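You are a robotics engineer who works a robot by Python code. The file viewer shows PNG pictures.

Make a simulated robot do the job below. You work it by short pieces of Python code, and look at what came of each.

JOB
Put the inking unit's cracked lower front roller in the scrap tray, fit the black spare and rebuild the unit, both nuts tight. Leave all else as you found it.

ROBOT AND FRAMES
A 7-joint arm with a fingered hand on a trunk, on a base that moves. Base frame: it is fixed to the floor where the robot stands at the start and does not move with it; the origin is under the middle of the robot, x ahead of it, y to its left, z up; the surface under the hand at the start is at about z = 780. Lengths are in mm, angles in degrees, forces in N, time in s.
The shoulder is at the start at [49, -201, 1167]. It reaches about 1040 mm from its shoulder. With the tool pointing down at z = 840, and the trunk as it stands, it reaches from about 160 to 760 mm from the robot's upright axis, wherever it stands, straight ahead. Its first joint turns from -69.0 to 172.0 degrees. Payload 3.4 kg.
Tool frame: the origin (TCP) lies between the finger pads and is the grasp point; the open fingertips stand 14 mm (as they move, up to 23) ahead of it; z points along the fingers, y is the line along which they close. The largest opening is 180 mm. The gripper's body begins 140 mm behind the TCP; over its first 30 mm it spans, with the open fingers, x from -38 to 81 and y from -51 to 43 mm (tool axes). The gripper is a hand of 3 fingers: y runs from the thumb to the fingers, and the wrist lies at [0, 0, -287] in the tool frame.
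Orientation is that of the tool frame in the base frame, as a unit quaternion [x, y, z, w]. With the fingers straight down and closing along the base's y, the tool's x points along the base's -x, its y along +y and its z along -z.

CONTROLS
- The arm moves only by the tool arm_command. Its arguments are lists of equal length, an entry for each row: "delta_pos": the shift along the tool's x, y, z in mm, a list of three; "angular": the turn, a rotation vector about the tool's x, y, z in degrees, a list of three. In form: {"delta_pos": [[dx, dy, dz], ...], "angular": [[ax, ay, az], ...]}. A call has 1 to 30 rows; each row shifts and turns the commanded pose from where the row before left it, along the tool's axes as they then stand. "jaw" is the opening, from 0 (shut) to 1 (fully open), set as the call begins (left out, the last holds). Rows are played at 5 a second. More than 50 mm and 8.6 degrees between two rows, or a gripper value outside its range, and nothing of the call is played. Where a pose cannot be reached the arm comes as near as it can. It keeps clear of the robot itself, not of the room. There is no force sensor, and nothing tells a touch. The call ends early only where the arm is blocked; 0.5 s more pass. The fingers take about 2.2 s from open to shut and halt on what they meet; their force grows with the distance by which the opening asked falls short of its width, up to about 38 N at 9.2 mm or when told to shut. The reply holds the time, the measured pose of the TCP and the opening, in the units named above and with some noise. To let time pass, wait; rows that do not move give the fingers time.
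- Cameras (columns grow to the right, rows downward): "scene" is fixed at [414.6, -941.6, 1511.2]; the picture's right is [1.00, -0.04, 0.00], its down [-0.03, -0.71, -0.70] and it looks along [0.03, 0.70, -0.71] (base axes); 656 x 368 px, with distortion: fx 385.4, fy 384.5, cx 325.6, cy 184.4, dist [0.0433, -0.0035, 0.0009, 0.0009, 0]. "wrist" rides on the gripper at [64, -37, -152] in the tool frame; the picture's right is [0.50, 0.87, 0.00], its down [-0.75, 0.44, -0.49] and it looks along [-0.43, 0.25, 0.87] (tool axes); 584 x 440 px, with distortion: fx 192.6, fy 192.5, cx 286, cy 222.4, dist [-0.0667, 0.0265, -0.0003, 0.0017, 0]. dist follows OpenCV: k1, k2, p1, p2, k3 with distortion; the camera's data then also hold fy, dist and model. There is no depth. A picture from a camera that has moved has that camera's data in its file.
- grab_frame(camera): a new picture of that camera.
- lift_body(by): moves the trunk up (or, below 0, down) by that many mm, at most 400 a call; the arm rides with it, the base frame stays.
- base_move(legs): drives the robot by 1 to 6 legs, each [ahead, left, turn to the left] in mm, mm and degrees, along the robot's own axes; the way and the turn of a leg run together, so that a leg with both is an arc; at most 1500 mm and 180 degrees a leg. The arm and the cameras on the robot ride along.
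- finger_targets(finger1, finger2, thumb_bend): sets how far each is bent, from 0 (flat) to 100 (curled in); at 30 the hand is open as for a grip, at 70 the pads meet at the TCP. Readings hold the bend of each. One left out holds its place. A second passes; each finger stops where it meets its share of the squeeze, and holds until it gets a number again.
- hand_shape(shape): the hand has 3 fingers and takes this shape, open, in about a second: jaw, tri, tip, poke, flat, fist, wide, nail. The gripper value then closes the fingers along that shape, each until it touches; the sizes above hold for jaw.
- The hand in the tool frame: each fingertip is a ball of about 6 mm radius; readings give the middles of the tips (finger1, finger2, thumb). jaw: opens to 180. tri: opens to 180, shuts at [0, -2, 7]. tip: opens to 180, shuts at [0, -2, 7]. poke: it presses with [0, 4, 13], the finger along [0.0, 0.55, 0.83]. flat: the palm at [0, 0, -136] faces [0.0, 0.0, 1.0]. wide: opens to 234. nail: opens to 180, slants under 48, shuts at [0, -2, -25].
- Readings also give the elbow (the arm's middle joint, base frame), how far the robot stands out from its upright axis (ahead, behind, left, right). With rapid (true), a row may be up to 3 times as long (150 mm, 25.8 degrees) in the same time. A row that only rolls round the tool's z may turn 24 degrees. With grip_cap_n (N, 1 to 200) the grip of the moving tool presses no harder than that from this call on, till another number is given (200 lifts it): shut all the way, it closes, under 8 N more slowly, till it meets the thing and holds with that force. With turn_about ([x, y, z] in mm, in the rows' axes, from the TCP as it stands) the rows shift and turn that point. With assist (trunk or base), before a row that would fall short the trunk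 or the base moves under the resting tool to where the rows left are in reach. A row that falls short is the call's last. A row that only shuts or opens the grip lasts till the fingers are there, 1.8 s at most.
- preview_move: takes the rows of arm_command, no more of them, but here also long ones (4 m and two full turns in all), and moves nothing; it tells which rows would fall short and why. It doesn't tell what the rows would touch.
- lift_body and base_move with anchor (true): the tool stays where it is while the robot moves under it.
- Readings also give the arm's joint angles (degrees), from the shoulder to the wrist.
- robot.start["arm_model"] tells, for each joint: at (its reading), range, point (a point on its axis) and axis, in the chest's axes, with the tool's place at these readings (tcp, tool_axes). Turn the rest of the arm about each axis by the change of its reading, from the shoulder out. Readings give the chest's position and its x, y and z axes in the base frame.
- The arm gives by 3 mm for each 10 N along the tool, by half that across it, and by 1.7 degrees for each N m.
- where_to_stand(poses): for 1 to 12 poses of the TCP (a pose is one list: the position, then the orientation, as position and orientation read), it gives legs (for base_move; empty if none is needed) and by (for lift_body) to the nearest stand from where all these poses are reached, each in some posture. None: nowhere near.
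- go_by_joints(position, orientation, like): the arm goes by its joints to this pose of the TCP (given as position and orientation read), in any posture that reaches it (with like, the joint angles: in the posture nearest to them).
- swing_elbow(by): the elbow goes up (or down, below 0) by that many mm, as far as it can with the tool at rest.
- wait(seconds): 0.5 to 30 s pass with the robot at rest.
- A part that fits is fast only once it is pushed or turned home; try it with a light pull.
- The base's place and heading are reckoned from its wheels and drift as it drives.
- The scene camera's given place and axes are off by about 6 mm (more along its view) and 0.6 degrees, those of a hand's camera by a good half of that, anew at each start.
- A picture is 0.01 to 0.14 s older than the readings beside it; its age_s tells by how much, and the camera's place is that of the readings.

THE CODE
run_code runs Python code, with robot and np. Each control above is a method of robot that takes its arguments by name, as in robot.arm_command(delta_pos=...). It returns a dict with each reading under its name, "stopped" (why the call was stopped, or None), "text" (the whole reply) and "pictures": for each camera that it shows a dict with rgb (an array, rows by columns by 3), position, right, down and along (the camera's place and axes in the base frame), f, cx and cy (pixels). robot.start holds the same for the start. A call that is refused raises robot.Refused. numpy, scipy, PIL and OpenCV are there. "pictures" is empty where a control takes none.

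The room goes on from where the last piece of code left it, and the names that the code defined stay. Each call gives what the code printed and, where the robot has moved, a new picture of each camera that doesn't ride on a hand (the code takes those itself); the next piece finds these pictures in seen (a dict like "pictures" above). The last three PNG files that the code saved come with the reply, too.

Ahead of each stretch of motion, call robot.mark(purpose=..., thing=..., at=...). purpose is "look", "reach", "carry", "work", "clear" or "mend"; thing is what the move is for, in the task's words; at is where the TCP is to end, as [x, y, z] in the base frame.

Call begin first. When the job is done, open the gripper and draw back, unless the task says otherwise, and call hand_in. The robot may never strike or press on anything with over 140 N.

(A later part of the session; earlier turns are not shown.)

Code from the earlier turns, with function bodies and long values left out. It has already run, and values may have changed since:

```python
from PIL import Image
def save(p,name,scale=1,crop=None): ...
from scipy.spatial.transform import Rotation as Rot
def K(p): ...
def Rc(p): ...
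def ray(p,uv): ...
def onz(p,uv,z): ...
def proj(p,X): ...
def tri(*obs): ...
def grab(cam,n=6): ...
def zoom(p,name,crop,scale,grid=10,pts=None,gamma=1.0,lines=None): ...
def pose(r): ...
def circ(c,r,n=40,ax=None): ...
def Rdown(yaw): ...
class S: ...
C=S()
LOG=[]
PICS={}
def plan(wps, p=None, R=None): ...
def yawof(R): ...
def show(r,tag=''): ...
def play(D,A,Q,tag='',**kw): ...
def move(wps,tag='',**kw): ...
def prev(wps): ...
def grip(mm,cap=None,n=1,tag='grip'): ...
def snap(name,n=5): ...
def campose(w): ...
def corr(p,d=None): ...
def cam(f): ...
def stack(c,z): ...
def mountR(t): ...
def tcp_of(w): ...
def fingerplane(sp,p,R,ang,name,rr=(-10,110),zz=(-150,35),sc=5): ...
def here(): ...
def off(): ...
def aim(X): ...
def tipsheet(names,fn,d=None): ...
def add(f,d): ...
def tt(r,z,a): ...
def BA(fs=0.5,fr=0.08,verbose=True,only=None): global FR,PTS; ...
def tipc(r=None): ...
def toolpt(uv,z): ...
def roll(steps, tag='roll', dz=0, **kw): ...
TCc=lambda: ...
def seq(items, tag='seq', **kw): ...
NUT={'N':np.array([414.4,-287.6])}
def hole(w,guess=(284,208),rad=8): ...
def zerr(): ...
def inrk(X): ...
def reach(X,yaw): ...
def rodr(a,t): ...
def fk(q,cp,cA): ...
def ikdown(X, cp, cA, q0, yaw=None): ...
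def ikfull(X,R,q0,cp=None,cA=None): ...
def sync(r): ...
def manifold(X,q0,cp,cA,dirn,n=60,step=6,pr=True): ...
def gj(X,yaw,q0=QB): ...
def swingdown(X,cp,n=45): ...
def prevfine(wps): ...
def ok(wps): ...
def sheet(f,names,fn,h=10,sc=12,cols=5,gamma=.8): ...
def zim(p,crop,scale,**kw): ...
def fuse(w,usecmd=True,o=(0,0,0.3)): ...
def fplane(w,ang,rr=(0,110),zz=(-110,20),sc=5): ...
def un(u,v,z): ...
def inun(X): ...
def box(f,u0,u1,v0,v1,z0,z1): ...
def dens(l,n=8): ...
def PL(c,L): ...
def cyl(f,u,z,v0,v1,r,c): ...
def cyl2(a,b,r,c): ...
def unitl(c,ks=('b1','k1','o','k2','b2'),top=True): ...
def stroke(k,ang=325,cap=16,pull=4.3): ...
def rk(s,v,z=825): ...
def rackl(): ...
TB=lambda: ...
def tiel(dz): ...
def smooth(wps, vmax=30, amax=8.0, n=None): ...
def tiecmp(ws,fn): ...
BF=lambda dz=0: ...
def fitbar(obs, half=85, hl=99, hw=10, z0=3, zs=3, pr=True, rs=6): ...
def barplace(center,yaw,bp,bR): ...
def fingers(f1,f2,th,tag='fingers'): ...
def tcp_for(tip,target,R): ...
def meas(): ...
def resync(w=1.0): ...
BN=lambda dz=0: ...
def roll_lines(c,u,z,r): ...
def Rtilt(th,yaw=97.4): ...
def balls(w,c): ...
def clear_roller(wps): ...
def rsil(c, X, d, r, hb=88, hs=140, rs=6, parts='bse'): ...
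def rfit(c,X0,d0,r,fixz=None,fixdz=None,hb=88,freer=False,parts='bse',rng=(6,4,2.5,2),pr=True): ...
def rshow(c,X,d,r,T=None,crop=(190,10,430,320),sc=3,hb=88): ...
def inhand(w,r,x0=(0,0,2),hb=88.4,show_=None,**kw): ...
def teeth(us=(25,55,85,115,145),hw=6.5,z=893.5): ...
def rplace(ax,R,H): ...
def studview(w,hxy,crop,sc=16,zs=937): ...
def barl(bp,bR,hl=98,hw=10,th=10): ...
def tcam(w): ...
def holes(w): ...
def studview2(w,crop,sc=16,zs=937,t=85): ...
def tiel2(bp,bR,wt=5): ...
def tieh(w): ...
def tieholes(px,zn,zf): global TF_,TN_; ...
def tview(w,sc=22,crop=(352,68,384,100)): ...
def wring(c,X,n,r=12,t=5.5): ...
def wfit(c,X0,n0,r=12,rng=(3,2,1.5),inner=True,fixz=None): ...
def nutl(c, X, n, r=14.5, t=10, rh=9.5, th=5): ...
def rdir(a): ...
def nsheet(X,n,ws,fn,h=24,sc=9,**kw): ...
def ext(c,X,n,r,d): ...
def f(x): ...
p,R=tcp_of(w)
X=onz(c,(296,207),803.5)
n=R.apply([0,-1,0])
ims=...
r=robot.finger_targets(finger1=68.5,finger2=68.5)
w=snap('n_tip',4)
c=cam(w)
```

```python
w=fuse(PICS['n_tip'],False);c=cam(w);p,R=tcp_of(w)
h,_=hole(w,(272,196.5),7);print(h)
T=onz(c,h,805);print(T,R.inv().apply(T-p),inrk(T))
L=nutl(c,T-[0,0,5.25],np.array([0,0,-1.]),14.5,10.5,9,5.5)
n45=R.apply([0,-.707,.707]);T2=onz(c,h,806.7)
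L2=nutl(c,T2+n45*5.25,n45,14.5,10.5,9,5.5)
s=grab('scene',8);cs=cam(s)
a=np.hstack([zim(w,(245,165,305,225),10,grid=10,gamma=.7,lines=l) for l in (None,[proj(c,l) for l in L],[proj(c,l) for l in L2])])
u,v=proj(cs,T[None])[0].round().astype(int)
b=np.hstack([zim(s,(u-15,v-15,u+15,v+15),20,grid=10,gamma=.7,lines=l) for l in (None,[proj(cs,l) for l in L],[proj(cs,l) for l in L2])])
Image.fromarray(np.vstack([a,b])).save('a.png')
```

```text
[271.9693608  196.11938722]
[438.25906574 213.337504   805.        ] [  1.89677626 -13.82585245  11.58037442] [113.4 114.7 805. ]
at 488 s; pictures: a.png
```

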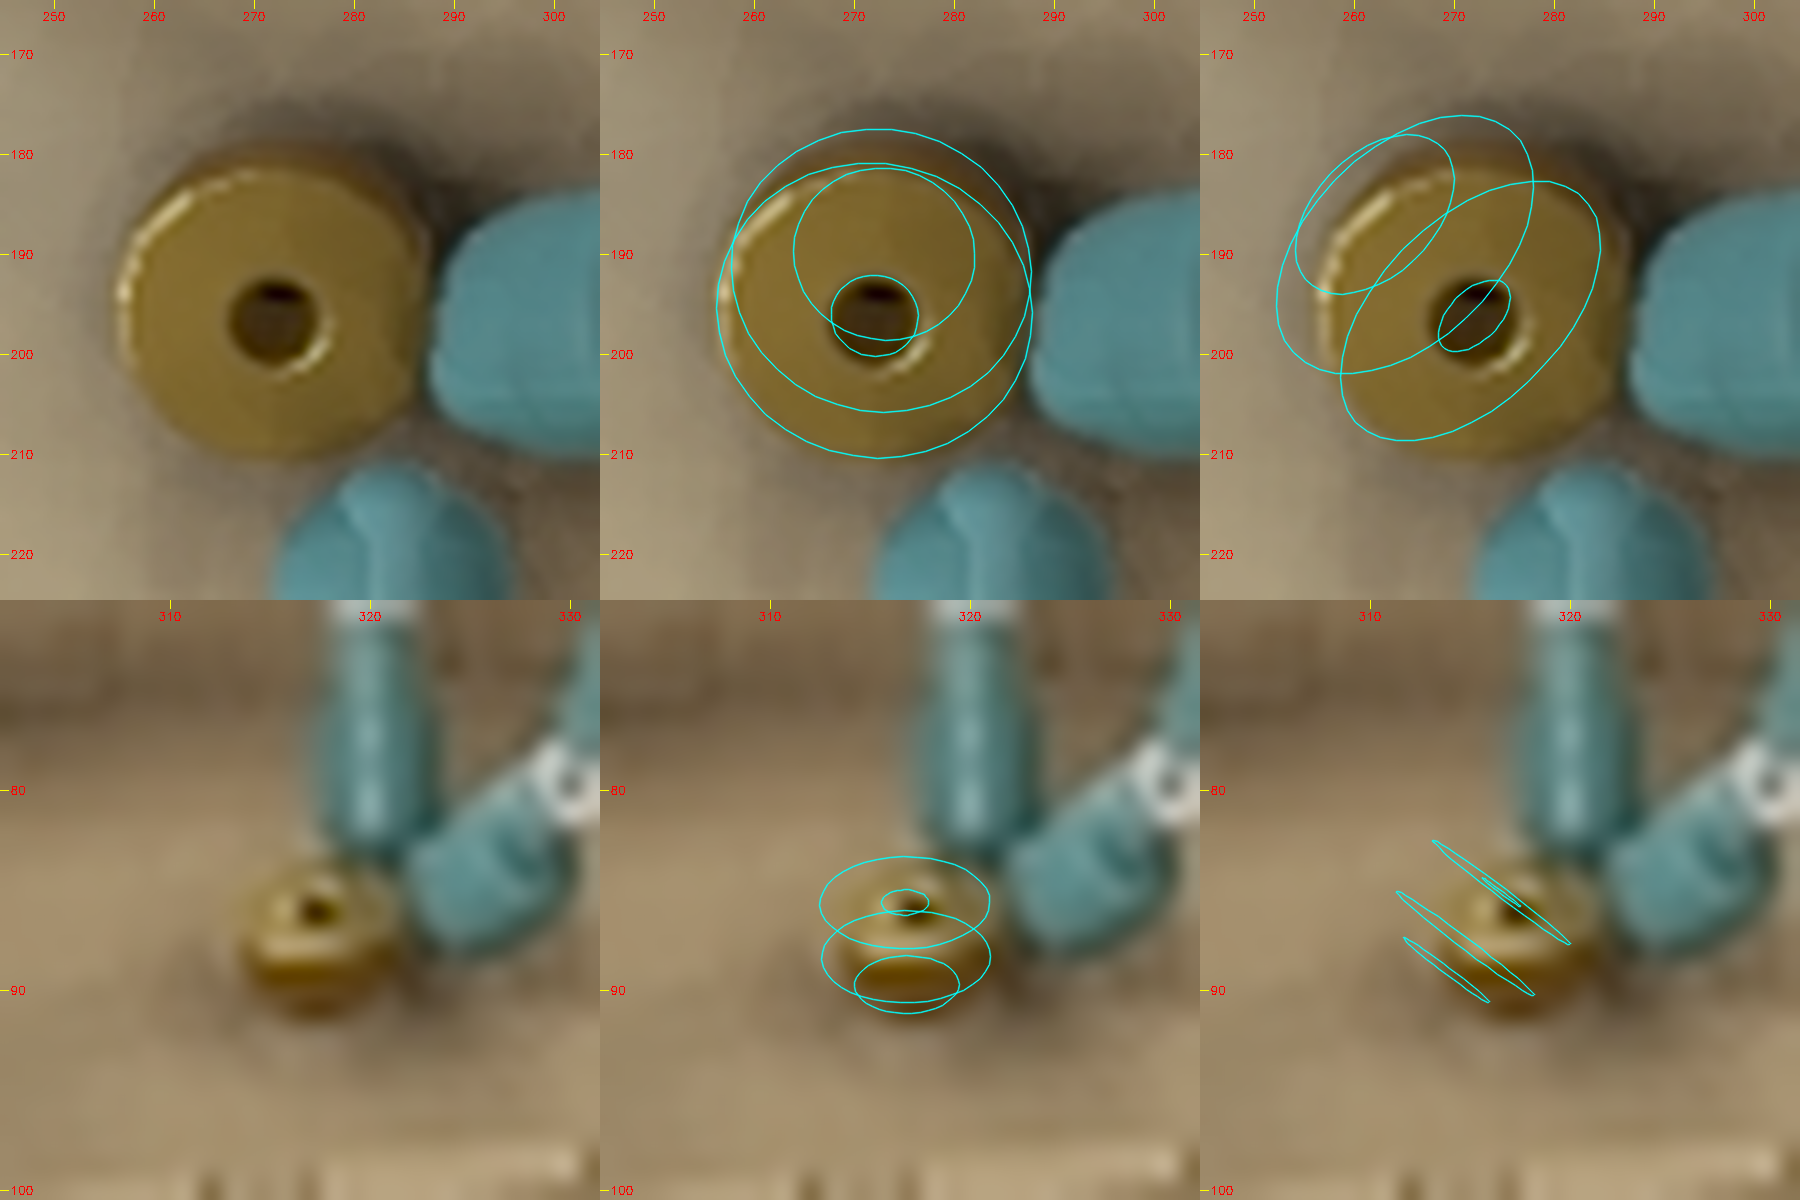

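```python
d=T-p;tg=np.array([C.p[0]+d[0],C.p[1]+d[1],816.5])
robot.mark(purpose='reach',thing='near nut',at=[float(tg[0]),float(tg[1]),807.5])
seq([('m',C.p+[0,0,2],None,5),('m',tg,None,5),('z',2)],'over',jaw=48/180)
w=fuse(snap('n_over',4),False);c=cam(w);p,R=tcp_of(w);tipc()
h,_=hole(w,tuple(proj(c,T[None])[0]),7);T=onz(c,h,805);print(h,T,R.inv().apply(T-p),off())
zoom(w,'b.png',(215,140,355,265),7,grid=10,gamma=.7,lines=[proj(c,l) for l in balls(w,c)])
```

```text
over t 489.8 p [438.5 214.1 815.4] err [-3.  -1.  -1.1] rerr [0.06 0.1  0.16] yaw -59.8 gap 53.1 bend [59.0, 59.0, 57.0] J [93.7, -4.3, -97.2, 79.1, -90.6, 82.7, -126.7] 
tips [[26.6, 15.4, 7.2], [-26.8, 14.6, 7.3], [-0.3, -36.5, 8.5]] centre [ 0.2 -3.8] dia 53.3 tcp [438.2 214.3 816.6] base [434.7 212.5 808.9]
[284.29997634 204.97646085] [438.58224658 214.33521607 805.        ] [-0.03070334  0.30484425 10.98880003] [-3.34921    -0.76572997  0.07847302]
at 490 s; pictures: scene, b.png
```

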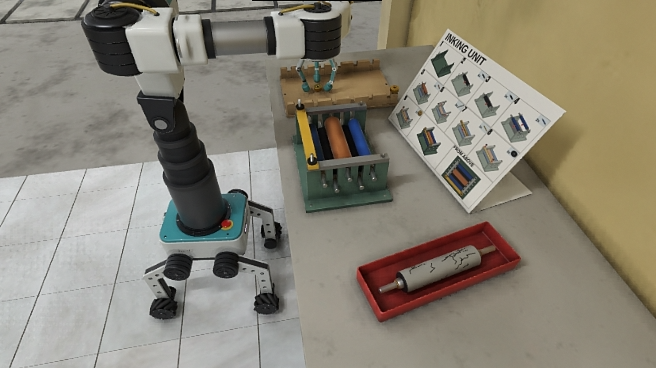

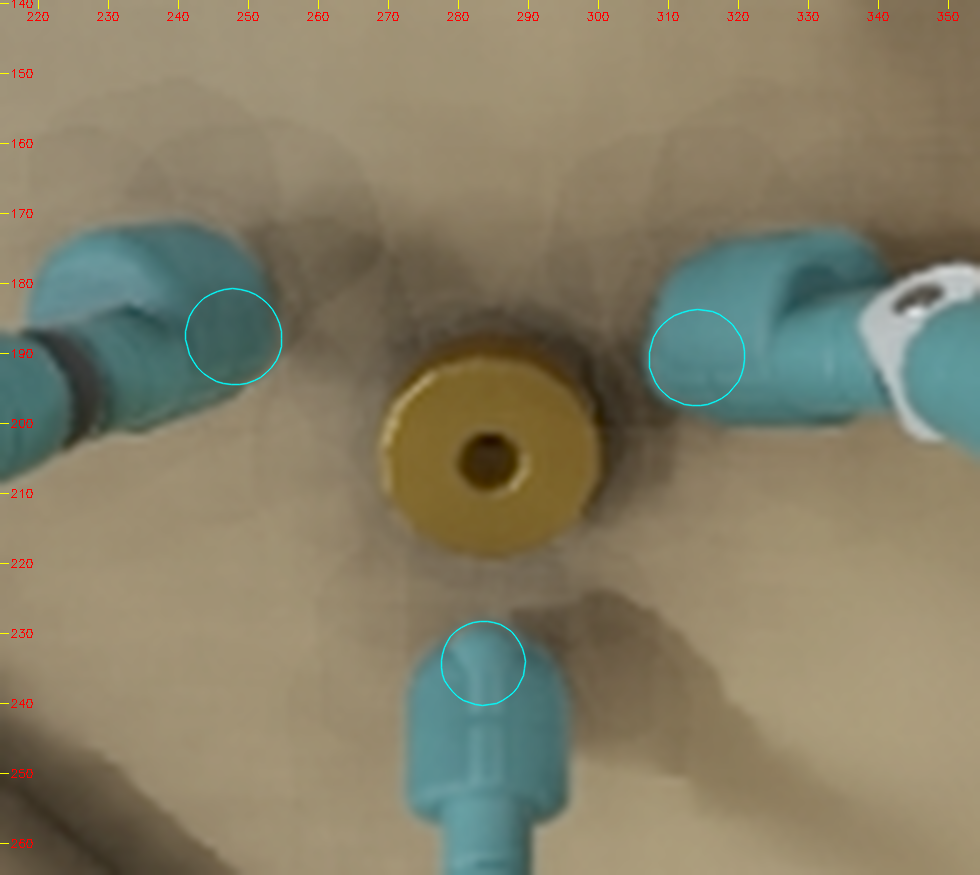

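```python
robot.mark(purpose='reach',thing='near nut',at=[float(C.p[0]),float(C.p[1]),807.7])
seq([('m',[C.p[0],C.p[1],807.7],None,4.5)],'down',jaw=42/180)
print('zerr',zerr(),off())
grip(17,16)
tipc();w=snap('n_grip',4);print(hole(w),zerr())
zoom(w,'b.png',(235,160,335,255),8,grid=10,gamma=.7)
import types
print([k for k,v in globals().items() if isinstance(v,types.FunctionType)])
print([ (l[0],l[1],l[2].round(1).tolist()) for l in LOG[:70]])
```

```text
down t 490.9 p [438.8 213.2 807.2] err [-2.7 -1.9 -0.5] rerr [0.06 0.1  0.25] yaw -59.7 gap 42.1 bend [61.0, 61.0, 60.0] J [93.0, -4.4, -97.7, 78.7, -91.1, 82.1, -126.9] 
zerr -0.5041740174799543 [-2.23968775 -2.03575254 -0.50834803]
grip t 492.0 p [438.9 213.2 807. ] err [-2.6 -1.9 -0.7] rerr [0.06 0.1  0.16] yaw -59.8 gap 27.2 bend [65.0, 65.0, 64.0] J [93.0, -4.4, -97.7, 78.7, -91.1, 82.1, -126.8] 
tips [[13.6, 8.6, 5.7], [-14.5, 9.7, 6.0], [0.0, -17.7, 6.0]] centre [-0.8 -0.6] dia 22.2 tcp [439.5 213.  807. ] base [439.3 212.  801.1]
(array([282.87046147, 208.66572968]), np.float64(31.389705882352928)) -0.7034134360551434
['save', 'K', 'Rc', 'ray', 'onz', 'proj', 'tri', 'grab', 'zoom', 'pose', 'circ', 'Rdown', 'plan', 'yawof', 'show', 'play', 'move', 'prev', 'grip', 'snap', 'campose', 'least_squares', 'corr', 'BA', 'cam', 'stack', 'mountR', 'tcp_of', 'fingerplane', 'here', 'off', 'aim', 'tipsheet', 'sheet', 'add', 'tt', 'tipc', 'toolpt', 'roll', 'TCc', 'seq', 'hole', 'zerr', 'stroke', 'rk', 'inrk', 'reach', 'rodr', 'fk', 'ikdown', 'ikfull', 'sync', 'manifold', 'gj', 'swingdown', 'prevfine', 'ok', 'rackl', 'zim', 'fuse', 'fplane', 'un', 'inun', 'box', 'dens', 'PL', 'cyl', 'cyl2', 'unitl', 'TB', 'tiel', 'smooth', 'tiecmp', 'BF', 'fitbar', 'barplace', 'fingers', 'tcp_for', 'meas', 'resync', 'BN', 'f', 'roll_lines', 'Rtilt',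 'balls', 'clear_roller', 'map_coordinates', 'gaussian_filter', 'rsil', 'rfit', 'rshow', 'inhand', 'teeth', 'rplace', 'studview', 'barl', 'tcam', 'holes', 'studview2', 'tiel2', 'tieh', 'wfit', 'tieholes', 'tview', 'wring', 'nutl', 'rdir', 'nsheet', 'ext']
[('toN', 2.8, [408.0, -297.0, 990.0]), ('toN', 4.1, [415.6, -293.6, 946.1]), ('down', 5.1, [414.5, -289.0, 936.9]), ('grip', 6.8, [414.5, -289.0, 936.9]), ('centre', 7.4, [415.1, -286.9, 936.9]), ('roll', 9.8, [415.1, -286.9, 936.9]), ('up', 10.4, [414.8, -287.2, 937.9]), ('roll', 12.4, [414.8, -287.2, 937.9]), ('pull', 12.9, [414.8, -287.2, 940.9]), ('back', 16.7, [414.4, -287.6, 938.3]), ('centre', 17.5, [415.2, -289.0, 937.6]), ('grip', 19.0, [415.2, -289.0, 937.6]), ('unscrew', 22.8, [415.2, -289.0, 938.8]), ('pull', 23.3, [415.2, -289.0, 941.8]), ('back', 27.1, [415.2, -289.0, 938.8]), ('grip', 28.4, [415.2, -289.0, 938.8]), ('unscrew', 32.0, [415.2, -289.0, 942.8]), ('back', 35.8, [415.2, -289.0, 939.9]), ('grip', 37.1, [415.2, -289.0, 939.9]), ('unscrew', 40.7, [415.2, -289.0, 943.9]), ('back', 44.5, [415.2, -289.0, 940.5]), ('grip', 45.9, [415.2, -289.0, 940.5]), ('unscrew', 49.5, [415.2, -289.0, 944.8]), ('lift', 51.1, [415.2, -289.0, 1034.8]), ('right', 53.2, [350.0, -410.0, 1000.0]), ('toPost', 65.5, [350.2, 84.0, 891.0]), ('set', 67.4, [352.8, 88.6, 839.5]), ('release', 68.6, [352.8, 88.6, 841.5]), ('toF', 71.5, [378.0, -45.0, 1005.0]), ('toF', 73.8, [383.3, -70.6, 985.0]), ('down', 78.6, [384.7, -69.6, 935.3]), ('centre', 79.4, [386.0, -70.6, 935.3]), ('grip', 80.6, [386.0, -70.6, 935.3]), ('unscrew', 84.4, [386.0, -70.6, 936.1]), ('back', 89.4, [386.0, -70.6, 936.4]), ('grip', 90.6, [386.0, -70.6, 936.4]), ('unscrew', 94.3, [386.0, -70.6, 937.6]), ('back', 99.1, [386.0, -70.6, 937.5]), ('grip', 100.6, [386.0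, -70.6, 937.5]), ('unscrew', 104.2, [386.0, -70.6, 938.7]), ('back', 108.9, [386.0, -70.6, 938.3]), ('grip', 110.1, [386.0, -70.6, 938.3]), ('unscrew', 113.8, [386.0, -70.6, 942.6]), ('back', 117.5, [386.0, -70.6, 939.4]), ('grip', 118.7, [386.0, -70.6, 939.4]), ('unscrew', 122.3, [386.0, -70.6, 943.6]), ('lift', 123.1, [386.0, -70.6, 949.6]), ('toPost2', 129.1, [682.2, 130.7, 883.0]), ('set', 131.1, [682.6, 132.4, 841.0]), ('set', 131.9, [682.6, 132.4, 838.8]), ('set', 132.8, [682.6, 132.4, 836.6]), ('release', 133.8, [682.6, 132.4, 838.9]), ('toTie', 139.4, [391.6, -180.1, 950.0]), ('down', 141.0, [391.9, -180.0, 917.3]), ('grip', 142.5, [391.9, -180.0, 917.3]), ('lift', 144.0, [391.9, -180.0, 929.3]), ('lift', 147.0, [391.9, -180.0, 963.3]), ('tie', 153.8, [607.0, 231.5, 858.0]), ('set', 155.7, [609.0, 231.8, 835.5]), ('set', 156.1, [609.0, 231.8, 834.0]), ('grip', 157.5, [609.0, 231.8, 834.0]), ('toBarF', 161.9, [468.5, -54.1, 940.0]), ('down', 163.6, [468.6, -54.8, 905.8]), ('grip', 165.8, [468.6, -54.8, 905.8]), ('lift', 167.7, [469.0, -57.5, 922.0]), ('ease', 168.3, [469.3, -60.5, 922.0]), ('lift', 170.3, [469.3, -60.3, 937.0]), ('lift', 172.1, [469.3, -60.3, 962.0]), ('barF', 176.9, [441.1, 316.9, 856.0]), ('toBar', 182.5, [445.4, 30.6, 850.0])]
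at 492 s; pictures: scene, b.png
```

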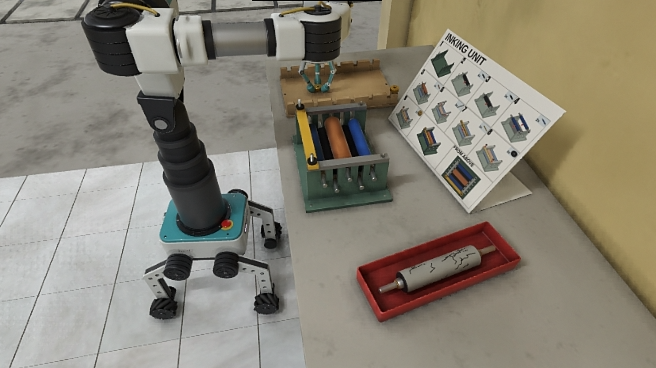

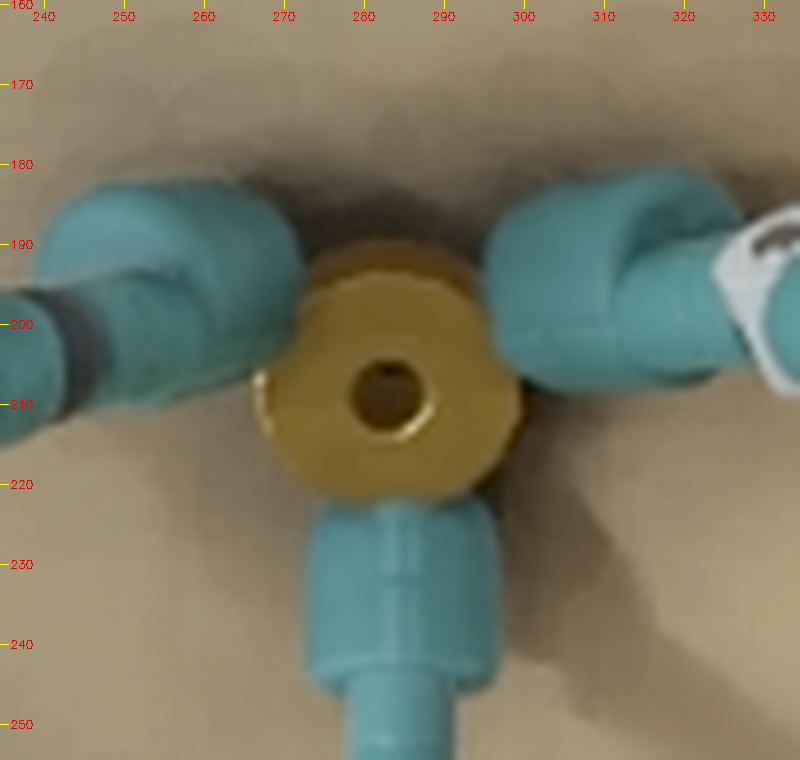

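```python
p0=C.p.copy()
W=[(p0+[0,0,6],C.R,6)]
C0=C.p.copy();C.p=p0+[0,0,6]
W+=smooth([(p0+[0,-8,70],Rdown(-60)),([440,90,975],Rdown(-62)),([428,-120,998],Rdown(-65)),([415.2,-289,996],Rdown(-65))],vmax=42,amax=8)
C.p=C0
if ok(W):
    robot.mark(purpose='carry',thing='near nut',at=[415.2,-289,940])
    move(W,'toN')
    w=fuse(snap('N_hov',5),False);c=cam(w);tipc();print(hole(w),off())
    S=np.array([413.2,-288.2,937])
    L=[circ(S,3.2),circ(S-[0,0,19],4),circ(S-[0,0,19],12.5)]
    Image.fromarray(np.hstack([zim(w,(245,150,325,235),10,grid=10,gamma=.7),zim(w,(245,150,325,235),10,grid=10,gamma=.7,lines=[proj(c,l) for l in L])])).save('a.png')
```

```text
19 every row is in reach

toN t 497.0 p [ 413.3 -292.1  992.9] err [-1.9 -3.1 -3.1] rerr [-0.16 -0.04  0.07] yaw -64.9 gap 27.2 bend [66.0, 66.0, 63.0] J [104.1, 71.7, -82.1, 116.6, -80.6, 103.3, -158.9] 
tips [[14.5, 7.4, 6.0], [-14.6, 7.9, 6.1], [0.6, -19.4, 5.8]] centre [-0.2 -2. ] dia 22.9 tcp [ 412.2 -290.6  992. ] base [ 410.5 -291.7  986.1]
(array([281.6597146 , 207.66880979]), np.float64(23.10507246376811)) [-3.02768784 -1.64575666 -3.95740293]
at 497 s; pictures: scene, a.png
```

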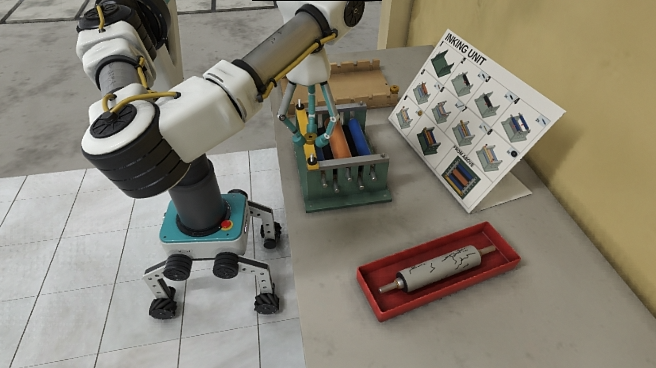

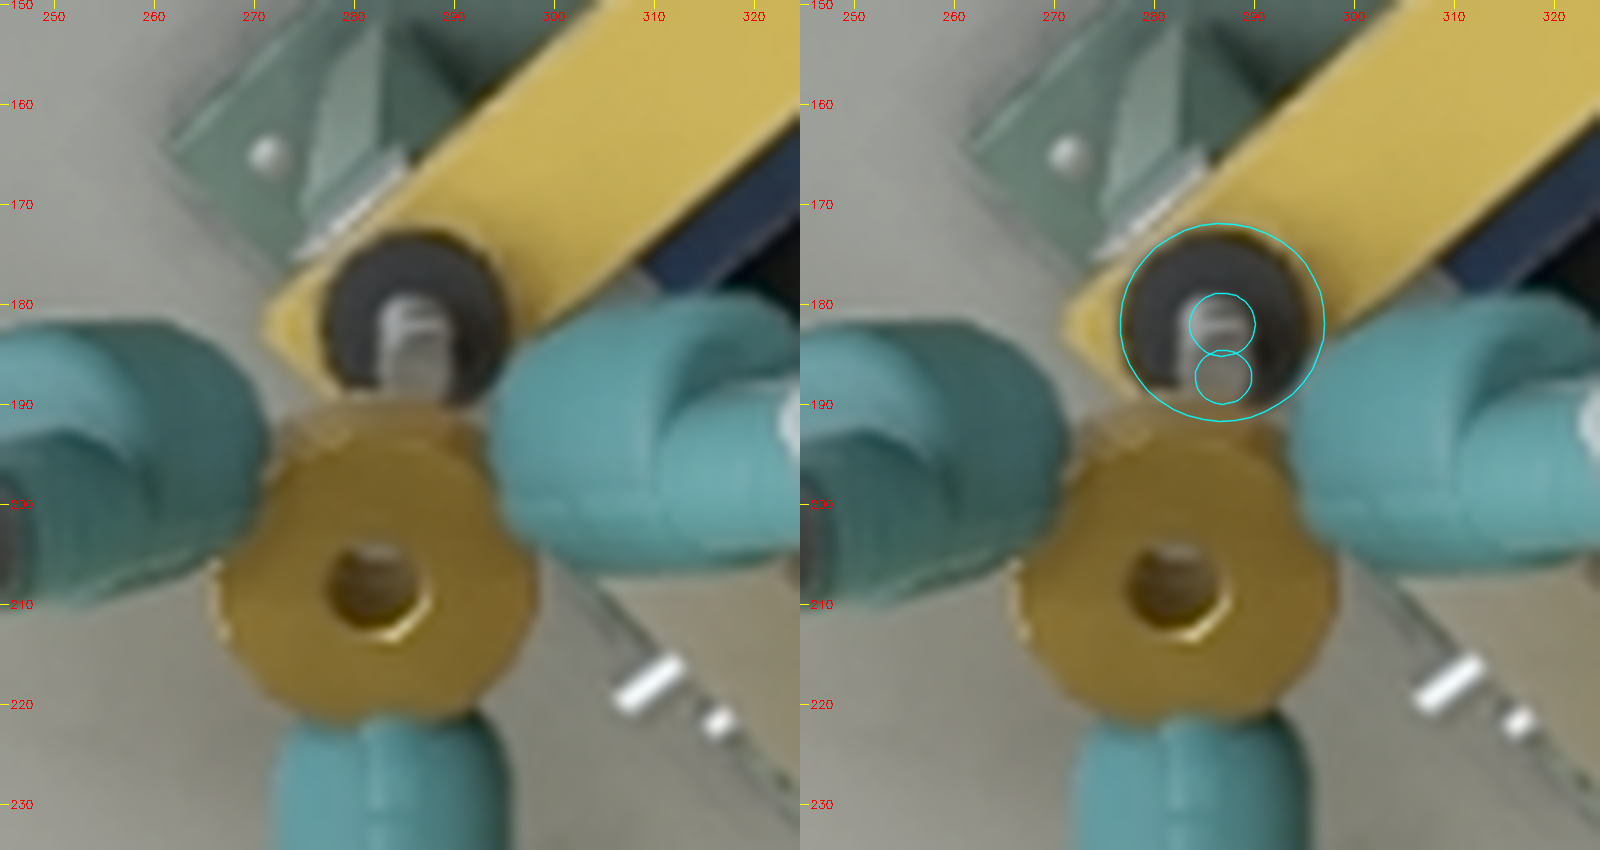

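```python
def nutfit(w,h,zt=2.5):
    c=tcam(w);T=onz(c,h,zt);return T
w=PICS['N_hov'];c=cam(w);p,R=tcp_of(w)
Tn=nutfit(w,(282.0,208.4));print('nut top in tool',Tn)
ct=tcam(w)
ims=[]
for zt in (0,2.5,5):
    Tn=nutfit(w,(282.0,208.4),zt);L=nutl(ct,Tn+[0,0,5.25],np.array([0,0,1.]),14.5,10.5,9,5.5)+[circ(Tn+[0,0,16],4.2)]
    ims.append(zim(w,(257,180,307,230),12,grid=10,gamma=.6,lines=[proj(ct,l) for l in L]));print(zt,Tn)
Image.fromarray(np.hstack(ims)).save('a.png')
Sw=onz(c,(286.2,181.9),918);print('stud',Sw,'tcp',p,'nut',p+R.apply(nutfit(w,(282.0,208.4))))
```

```text
nut top in tool [-0.59042758 -1.71816771  2.5       ]
0 [ 0.47324987 -2.27327553  0.        ]
2.5 [-0.59042758 -1.71816771  2.5       ]
5 [-1.65410502 -1.16305989  5.        ]
stud [ 412.72721863 -288.6825668   918.        ] tcp [ 412.73615608 -291.37287833  992.47129853] nut [ 411.43096212 -292.64233578  989.97416988]
at 497 s; pictures: a.png
```

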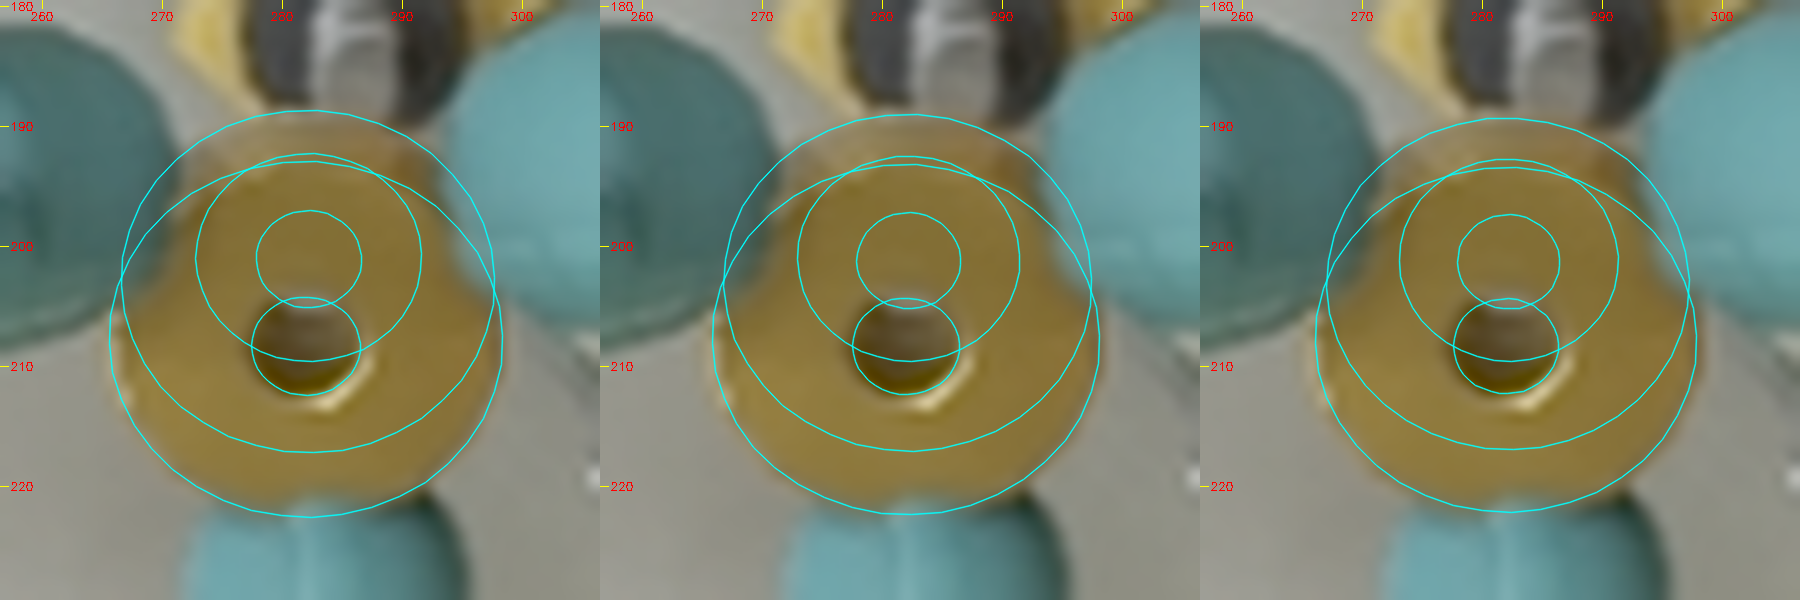

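```python
ZT=1.5
d=Sw-(p+R.apply(nutfit(w,(282.0,208.4),ZT)));print(d)
move([([C.p[0]+d[0],C.p[1]+d[1],962.0],C.R,12)],'lower')
w=fuse(snap('N_low',5),False);c=cam(w);p,R=tcp_of(w);tipc();print(hole(w),off())
S=np.array([412.9,-288.5,937]);L=[circ(S,3.2),circ(S-[0,0,19],4),circ(S-[0,0,19],11.5)]
Image.fromarray(np.hstack([zim(w,(250,165,320,230),12,grid=10,gamma=.6),zim(w,(250,165,320,230),12,grid=10,gamma=.6,lines=[proj(c,l) for l in L])])).save('a.png')
print('nut',p+R.apply(nutfit(w,(282.0,208.4),ZT)))
```

```text
[  1.67808889   3.66558908 -72.97316483]
lower t 498.2 p [ 414.2 -286.5  963.1] err [-2.7 -1.2  1.1] rerr [-0.16 -0.04  0.07] yaw -64.9 gap 27.6 bend [66.0, 66.0, 63.0] J [100.8, 72.1, -83.3, 118.1, -83.3, 99.9, -158.4] 
tips [[14.5, 7.4, 6.0], [-14.6, 7.9, 6.1], [0.6, -19.4, 5.8]] centre [-0.2 -2. ] dia 22.9 tcp [ 413.8 -286.   959.9] base [ 412.1 -287.   954. ]
(array([281.6020202, 208.6      ]), np.float64(17.67857142857143)) [-3.04778302 -0.63802229 -2.05484317]
nut [ 412.32789252 -287.20897955  960.02307406]
at 498 s; pictures: scene, a.png
```

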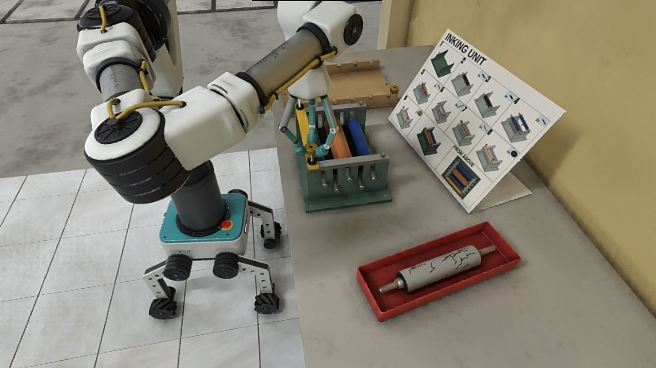

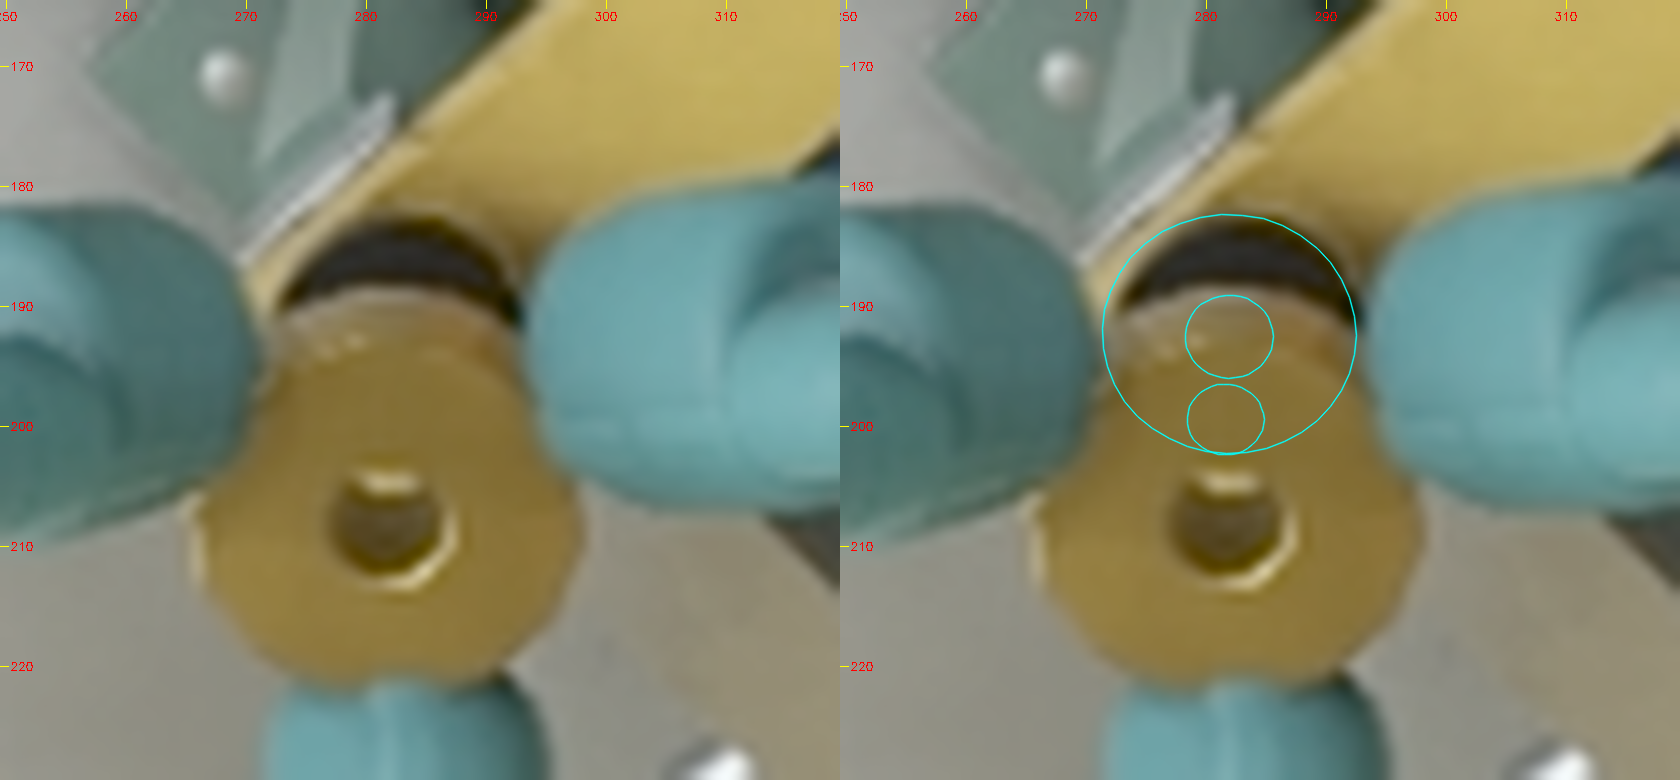

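```python
move([(C.p+[1.0,-0.7,-3],C.R,4),(C.p+[1.0,-0.7,-11],C.R,2.7)],'enter')
w=fuse(snap('N_in',5),False);c=cam(w);p,R=tcp_of(w);tipc();print(hole(w),off(),zerr())
Image.fromarray(np.hstack([zim(w,(250,165,320,230),12,grid=10,gamma=.6),zim(w,(250,165,320,230),12,grid=10,gamma=.6,lines=[proj(c,l) for l in L])])).save('a.png')
```

```text
enter t 499.3 p [ 415.8 -287.7  951.2] err [-2.1 -1.7  0.2] rerr [-0.16 -0.04  0.07] yaw -64.9 gap 27.4 bend [66.0, 66.0, 63.0] J [99.7, 72.2, -83.7, 118.0, -84.4, 98.8, -158.9] 
tips [[14.5, 7.4, 6.0], [-13.3, 7.4, 6.0], [-0.3, -19.9, 6.4]] centre [ 0.6 -2.7] dia 22.4 tcp [ 417.2 -286.9  950.7] base [ 414.5 -287.5  944.5]
(array([281.34100171, 207.74299987]), np.float64(27.561594202898547)) [-0.65896826 -0.82424983 -0.34289301] -0.07144650586974421
at 499 s; pictures: scene, a.png
```

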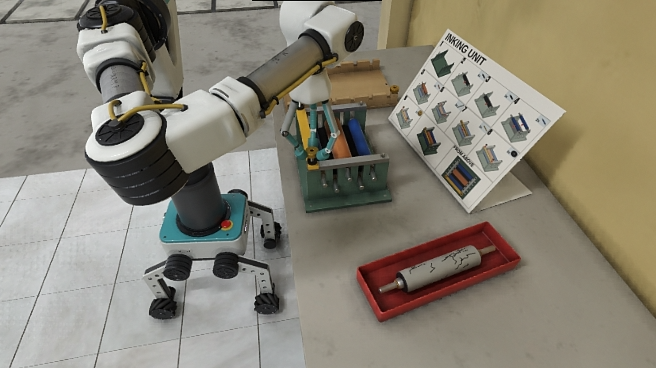

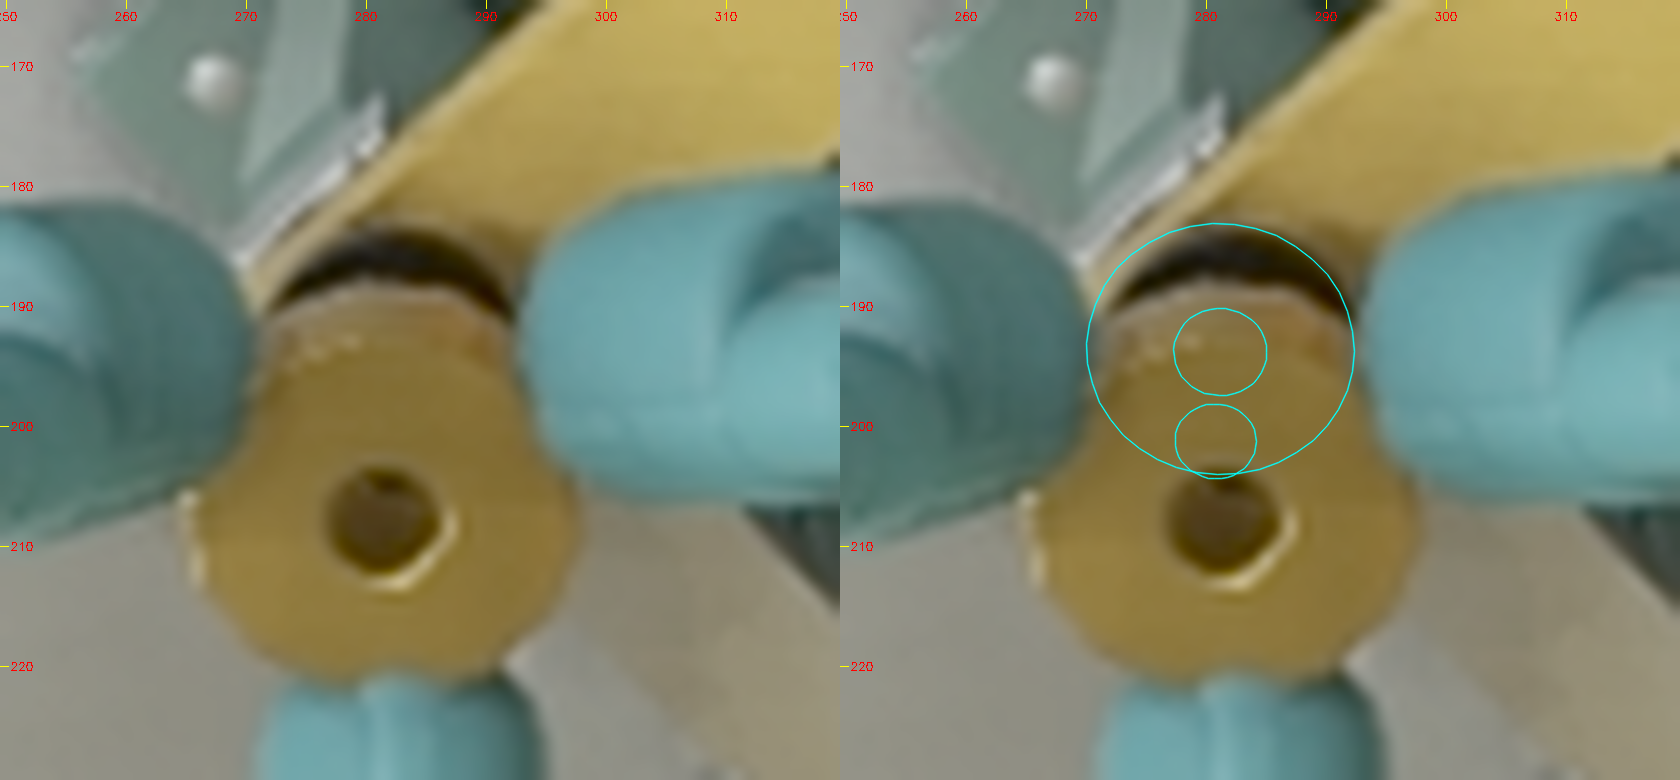

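```python
move([([C.p[0]-1.0,C.p[1]-.4,944],C.R,3.5),([C.p[0]-2.0,C.p[1]-.8,939.0],C.R,2.5)],'slide')
w=fuse(snap('N_thr',5),False);c=cam(w);p,R=tcp_of(w);tipc();print(hole(w),off(),zerr(),C.p)
Image.fromarray(np.hstack([zim(w,(250,165,320,230),12,grid=10,gamma=.6),zim(w,(250,165,320,230),12,grid=10,gamma=.6,lines=[proj(c,l) for l in L])])).save('a.png')
print([x for x in C.last['text'].split('\n') if 'allow' in x])
```

```text
slide t 500.7 p [ 416.  -286.2  941.1] err [0.1 0.6 2.1] rerr [-0.12 -0.19  0.07] yaw -64.9 gap 28.0 bend [66.0, 66.0, 63.0] J [98.6, 72.5, -84.0, 118.5, -85.3, 97.7, -158.7] 
tips [[14.5, 7.4, 6.0], [-14.7, 6.9, 6.5], [0.3, -18.2, 6.5]] centre [ 0.  -1.3] dia 21.8 tcp [ 415.1 -286.8  940.3] base [ 413.9 -287.3  934. ]
(array([281.18717435, 208.45571142]), np.float64(51.97916666666666)) [-0.74814735  0.03049497  1.29923001] 1.6996150068571296 [ 415.87808889 -286.83441092  939.        ]
["joints allow a turn about the tool's z of: [330.0, -10.0]"]
at 501 s; pictures: scene, a.png
```

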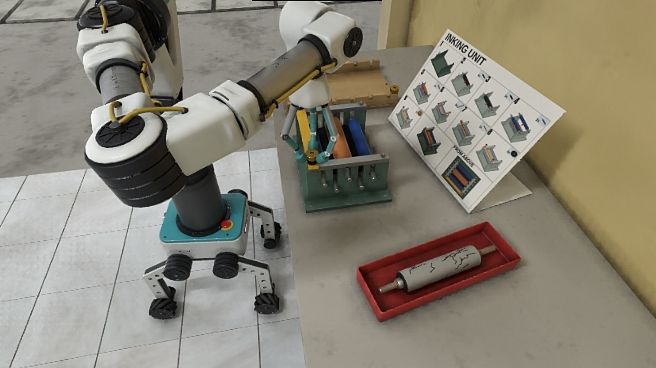

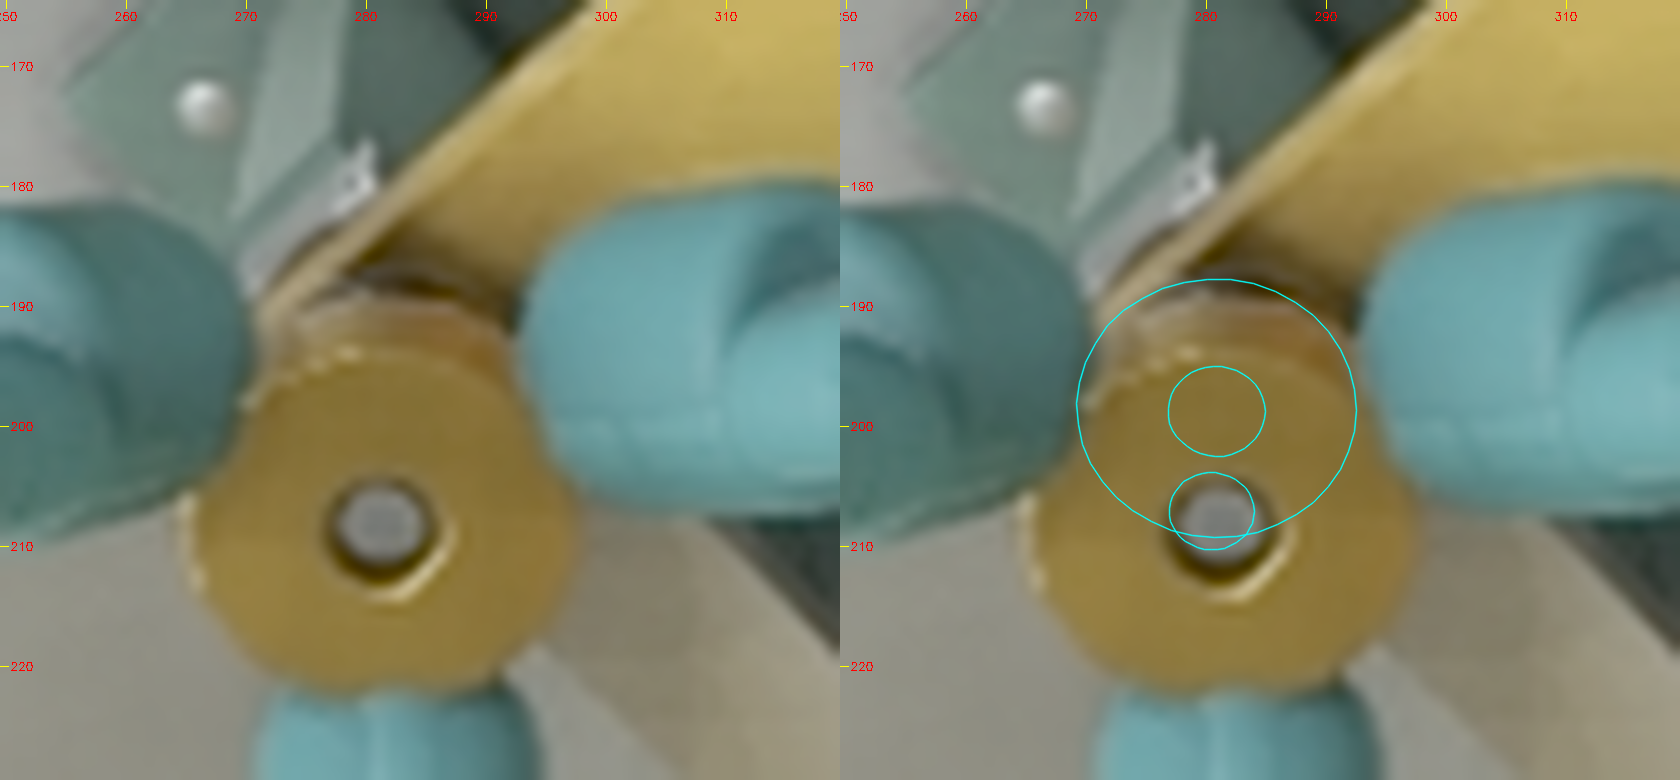

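```python
NUT['N']=(414.8,-288.8)
robot.mark(purpose='work',thing='near nut',at=[414.8,-288.8,938])
seq([('m',(*NUT['N'],938.8),None,4),('r',-160),('m',(*NUT['N'],938.2),None,4),('r',-160)],'screw')
w=fuse(snap('N_s1',4),False);tipc();print(hole(w),off(),zerr())
s=grab('scene',8)
SS=[np.vstack([zim(w,(255,180,315,235),8,grid=10,gamma=.6),zim(s,(297,142,327,172),16,grid=10,gamma=.8)])]
Image.fromarray(np.hstack(SS)).save('a.png')
print([x for x in C.last['text'].split('\n') if 'allow' in x])
```

```text
screw t 504.5 p [ 413.9 -286.9  939.9] err [-0.9  1.9  1.7] rerr [ 0.45 -0.1   0.51] yaw -24.5 gap 28.2 bend [66.0, 66.0, 63.0] J [105.5, 73.4, -91.2, 118.6, -83.6, 95.6, 160.1] 
tips [[14.6, 7.4, 6.1], [-14.0, 7.3, 5.5], [0.3, -18.2, 6.5]] centre [ 0.3 -1.4] dia 21.6 tcp [ 414.5 -286.4  940. ] base [ 413.6 -287.5  934. ]
(array([282.25242394, 208.78368439]), np.float64(49.85000000000001)) [-0.34005201  2.38499059  1.83189064] 1.76594531765204
["joints allow a turn about the tool's z of: [10.0, -330.0]"]
at 505 s; pictures: scene, a.png
```

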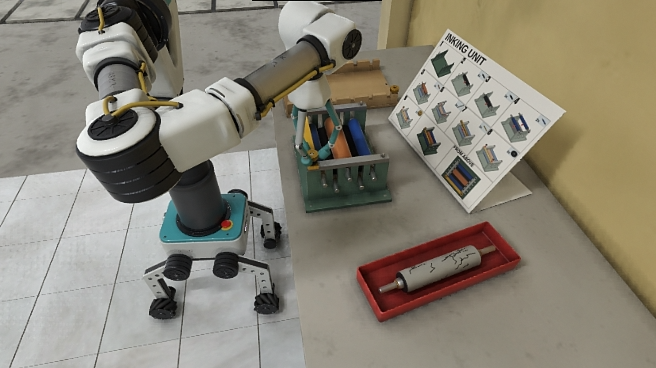

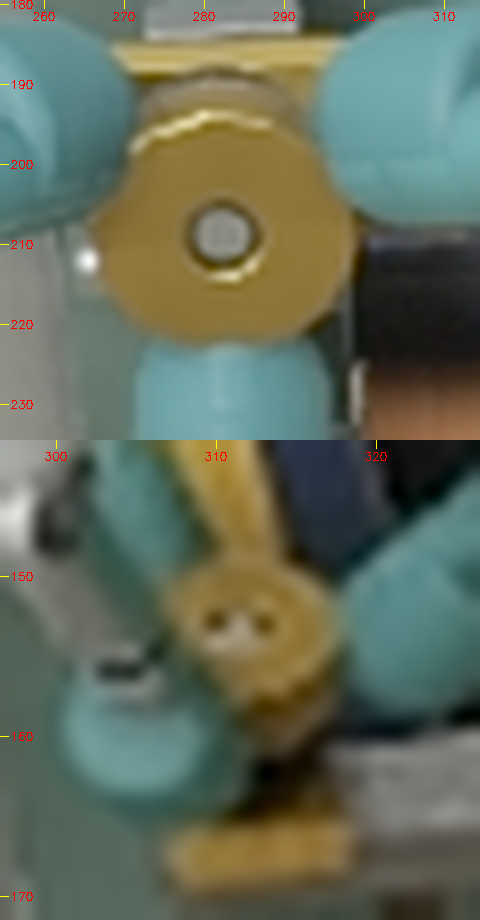

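```python
def tstroke(k,z,ang=320,cap=16,dz=1.0,op=17,box=(297,142,327,172)):
    seq([('m',(*NUT[k],z),None,8),('z',1),('r',ang)],'back',jaw=39/180)
    w=snap('t',2);h0=hole(w,(283,208),9)[0];z0=zerr()
    grip(op,cap=cap);z1=zerr()
    seq([('r',-ang/2),('m',C.p+[0,0,-dz],None,8),('r',-ang/2)],'screw')
    w=snap('t',3);s=grab('scene',8);print('>>',k,'open',h0.round(1),'held',hole(w,(283,208),9)[0].round(1),'zerr %.1f %.1f %.1f'%(z0,z1,zerr()),C.last['fingertips'])
    SS.append(np.vstack([zim(w,(258,180,310,235),8,grid=10,gamma=.6),zim(s,(box[0]+2,box[1],box[0]+28,box[3]),16,grid=10,gamma=.8)]))
    Image.fromarray(np.hstack(SS[-4:])).save('a.png')
robot.mark(purpose='work',thing='near nut',at=[414.8,-288.8,936])
tstroke('N',937.6)
tstroke('N',936.5)
```

```text
back t 509.0 p [ 411.4 -290.2  935.5] err [-3.4 -1.4 -2.1] rerr [0.22 0.13 0.22] yaw -64.8 gap 38.5 bend [62.0, 62.0, 61.0] J [99.0, 73.4, -85.3, 118.7, -85.2, 96.8, -159.6] 
grip t 510.2 p [ 414.5 -290.   935.7] err [-0.3 -1.2 -1.9] rerr [0.22 0.13 0.07] yaw -64.9 gap 29.9 bend [64.0, 66.0, 63.0] J [99.0, 73.4, -85.3, 118.6, -85.2, 96.7, -159.5] 
screw t 513.8 p [ 413.6 -287.9  934. ] err [-1.2  0.9 -2.6] rerr [ 0.17 -0.27 -0.18] yaw -25.2 gap 31.1 bend [65.0, 66.0, 63.0] J [102.8, 73.5, -89.4, 118.9, -84.8, 95.5, 160.9] 
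>> N open [286.1 210.8] held [284.1 210.7] zerr -1.8 -2.2 -1.7 [[16.1, 10.4, 6.3], [-14.9, 8.3, 6.7], [-0.1, -18.1, 5.6]]
back t 518.3 p [ 413.9 -289.8  935.2] err [-0.9 -1.  -1.3] rerr [0.22 0.13 0.  ] yaw -65.0 gap 39.6 bend [62.0, 61.0, 61.0] J [99.1, 73.3, -84.7, 118.5, -84.9, 97.3, -159.5] 
grip t 519.4 p [ 413.  -288.9  933.9] err [-1.8 -0.1 -2.6] rerr [ 0.22  0.13 -0.09] yaw -65.1 gap 30.4 bend [64.0, 66.0, 63.0] J [99.0, 73.3, -84.7, 118.5, -84.9, 97.2, -159.5] 
screw t 523.0 p [ 414.7 -288.7  934.1] err [-0.1  0.1 -1.4] rerr [ 0.17 -0.27 -0.07] yaw -25.1 gap 30.3 bend [65.0, 66.0, 63.0] J [102.7, 73.6, -89.7, 118.9, -85.0, 95.0, 160.6] 
>> N open [285.3 210. ] held [284.  210.2] zerr -1.2 -2.4 -1.4 [[15.9, 10.1, 6.1], [-13.8, 9.6, 5.3], [0.3, -17.4, 4.9]]
at 523 s; pictures: scene, a.png
```

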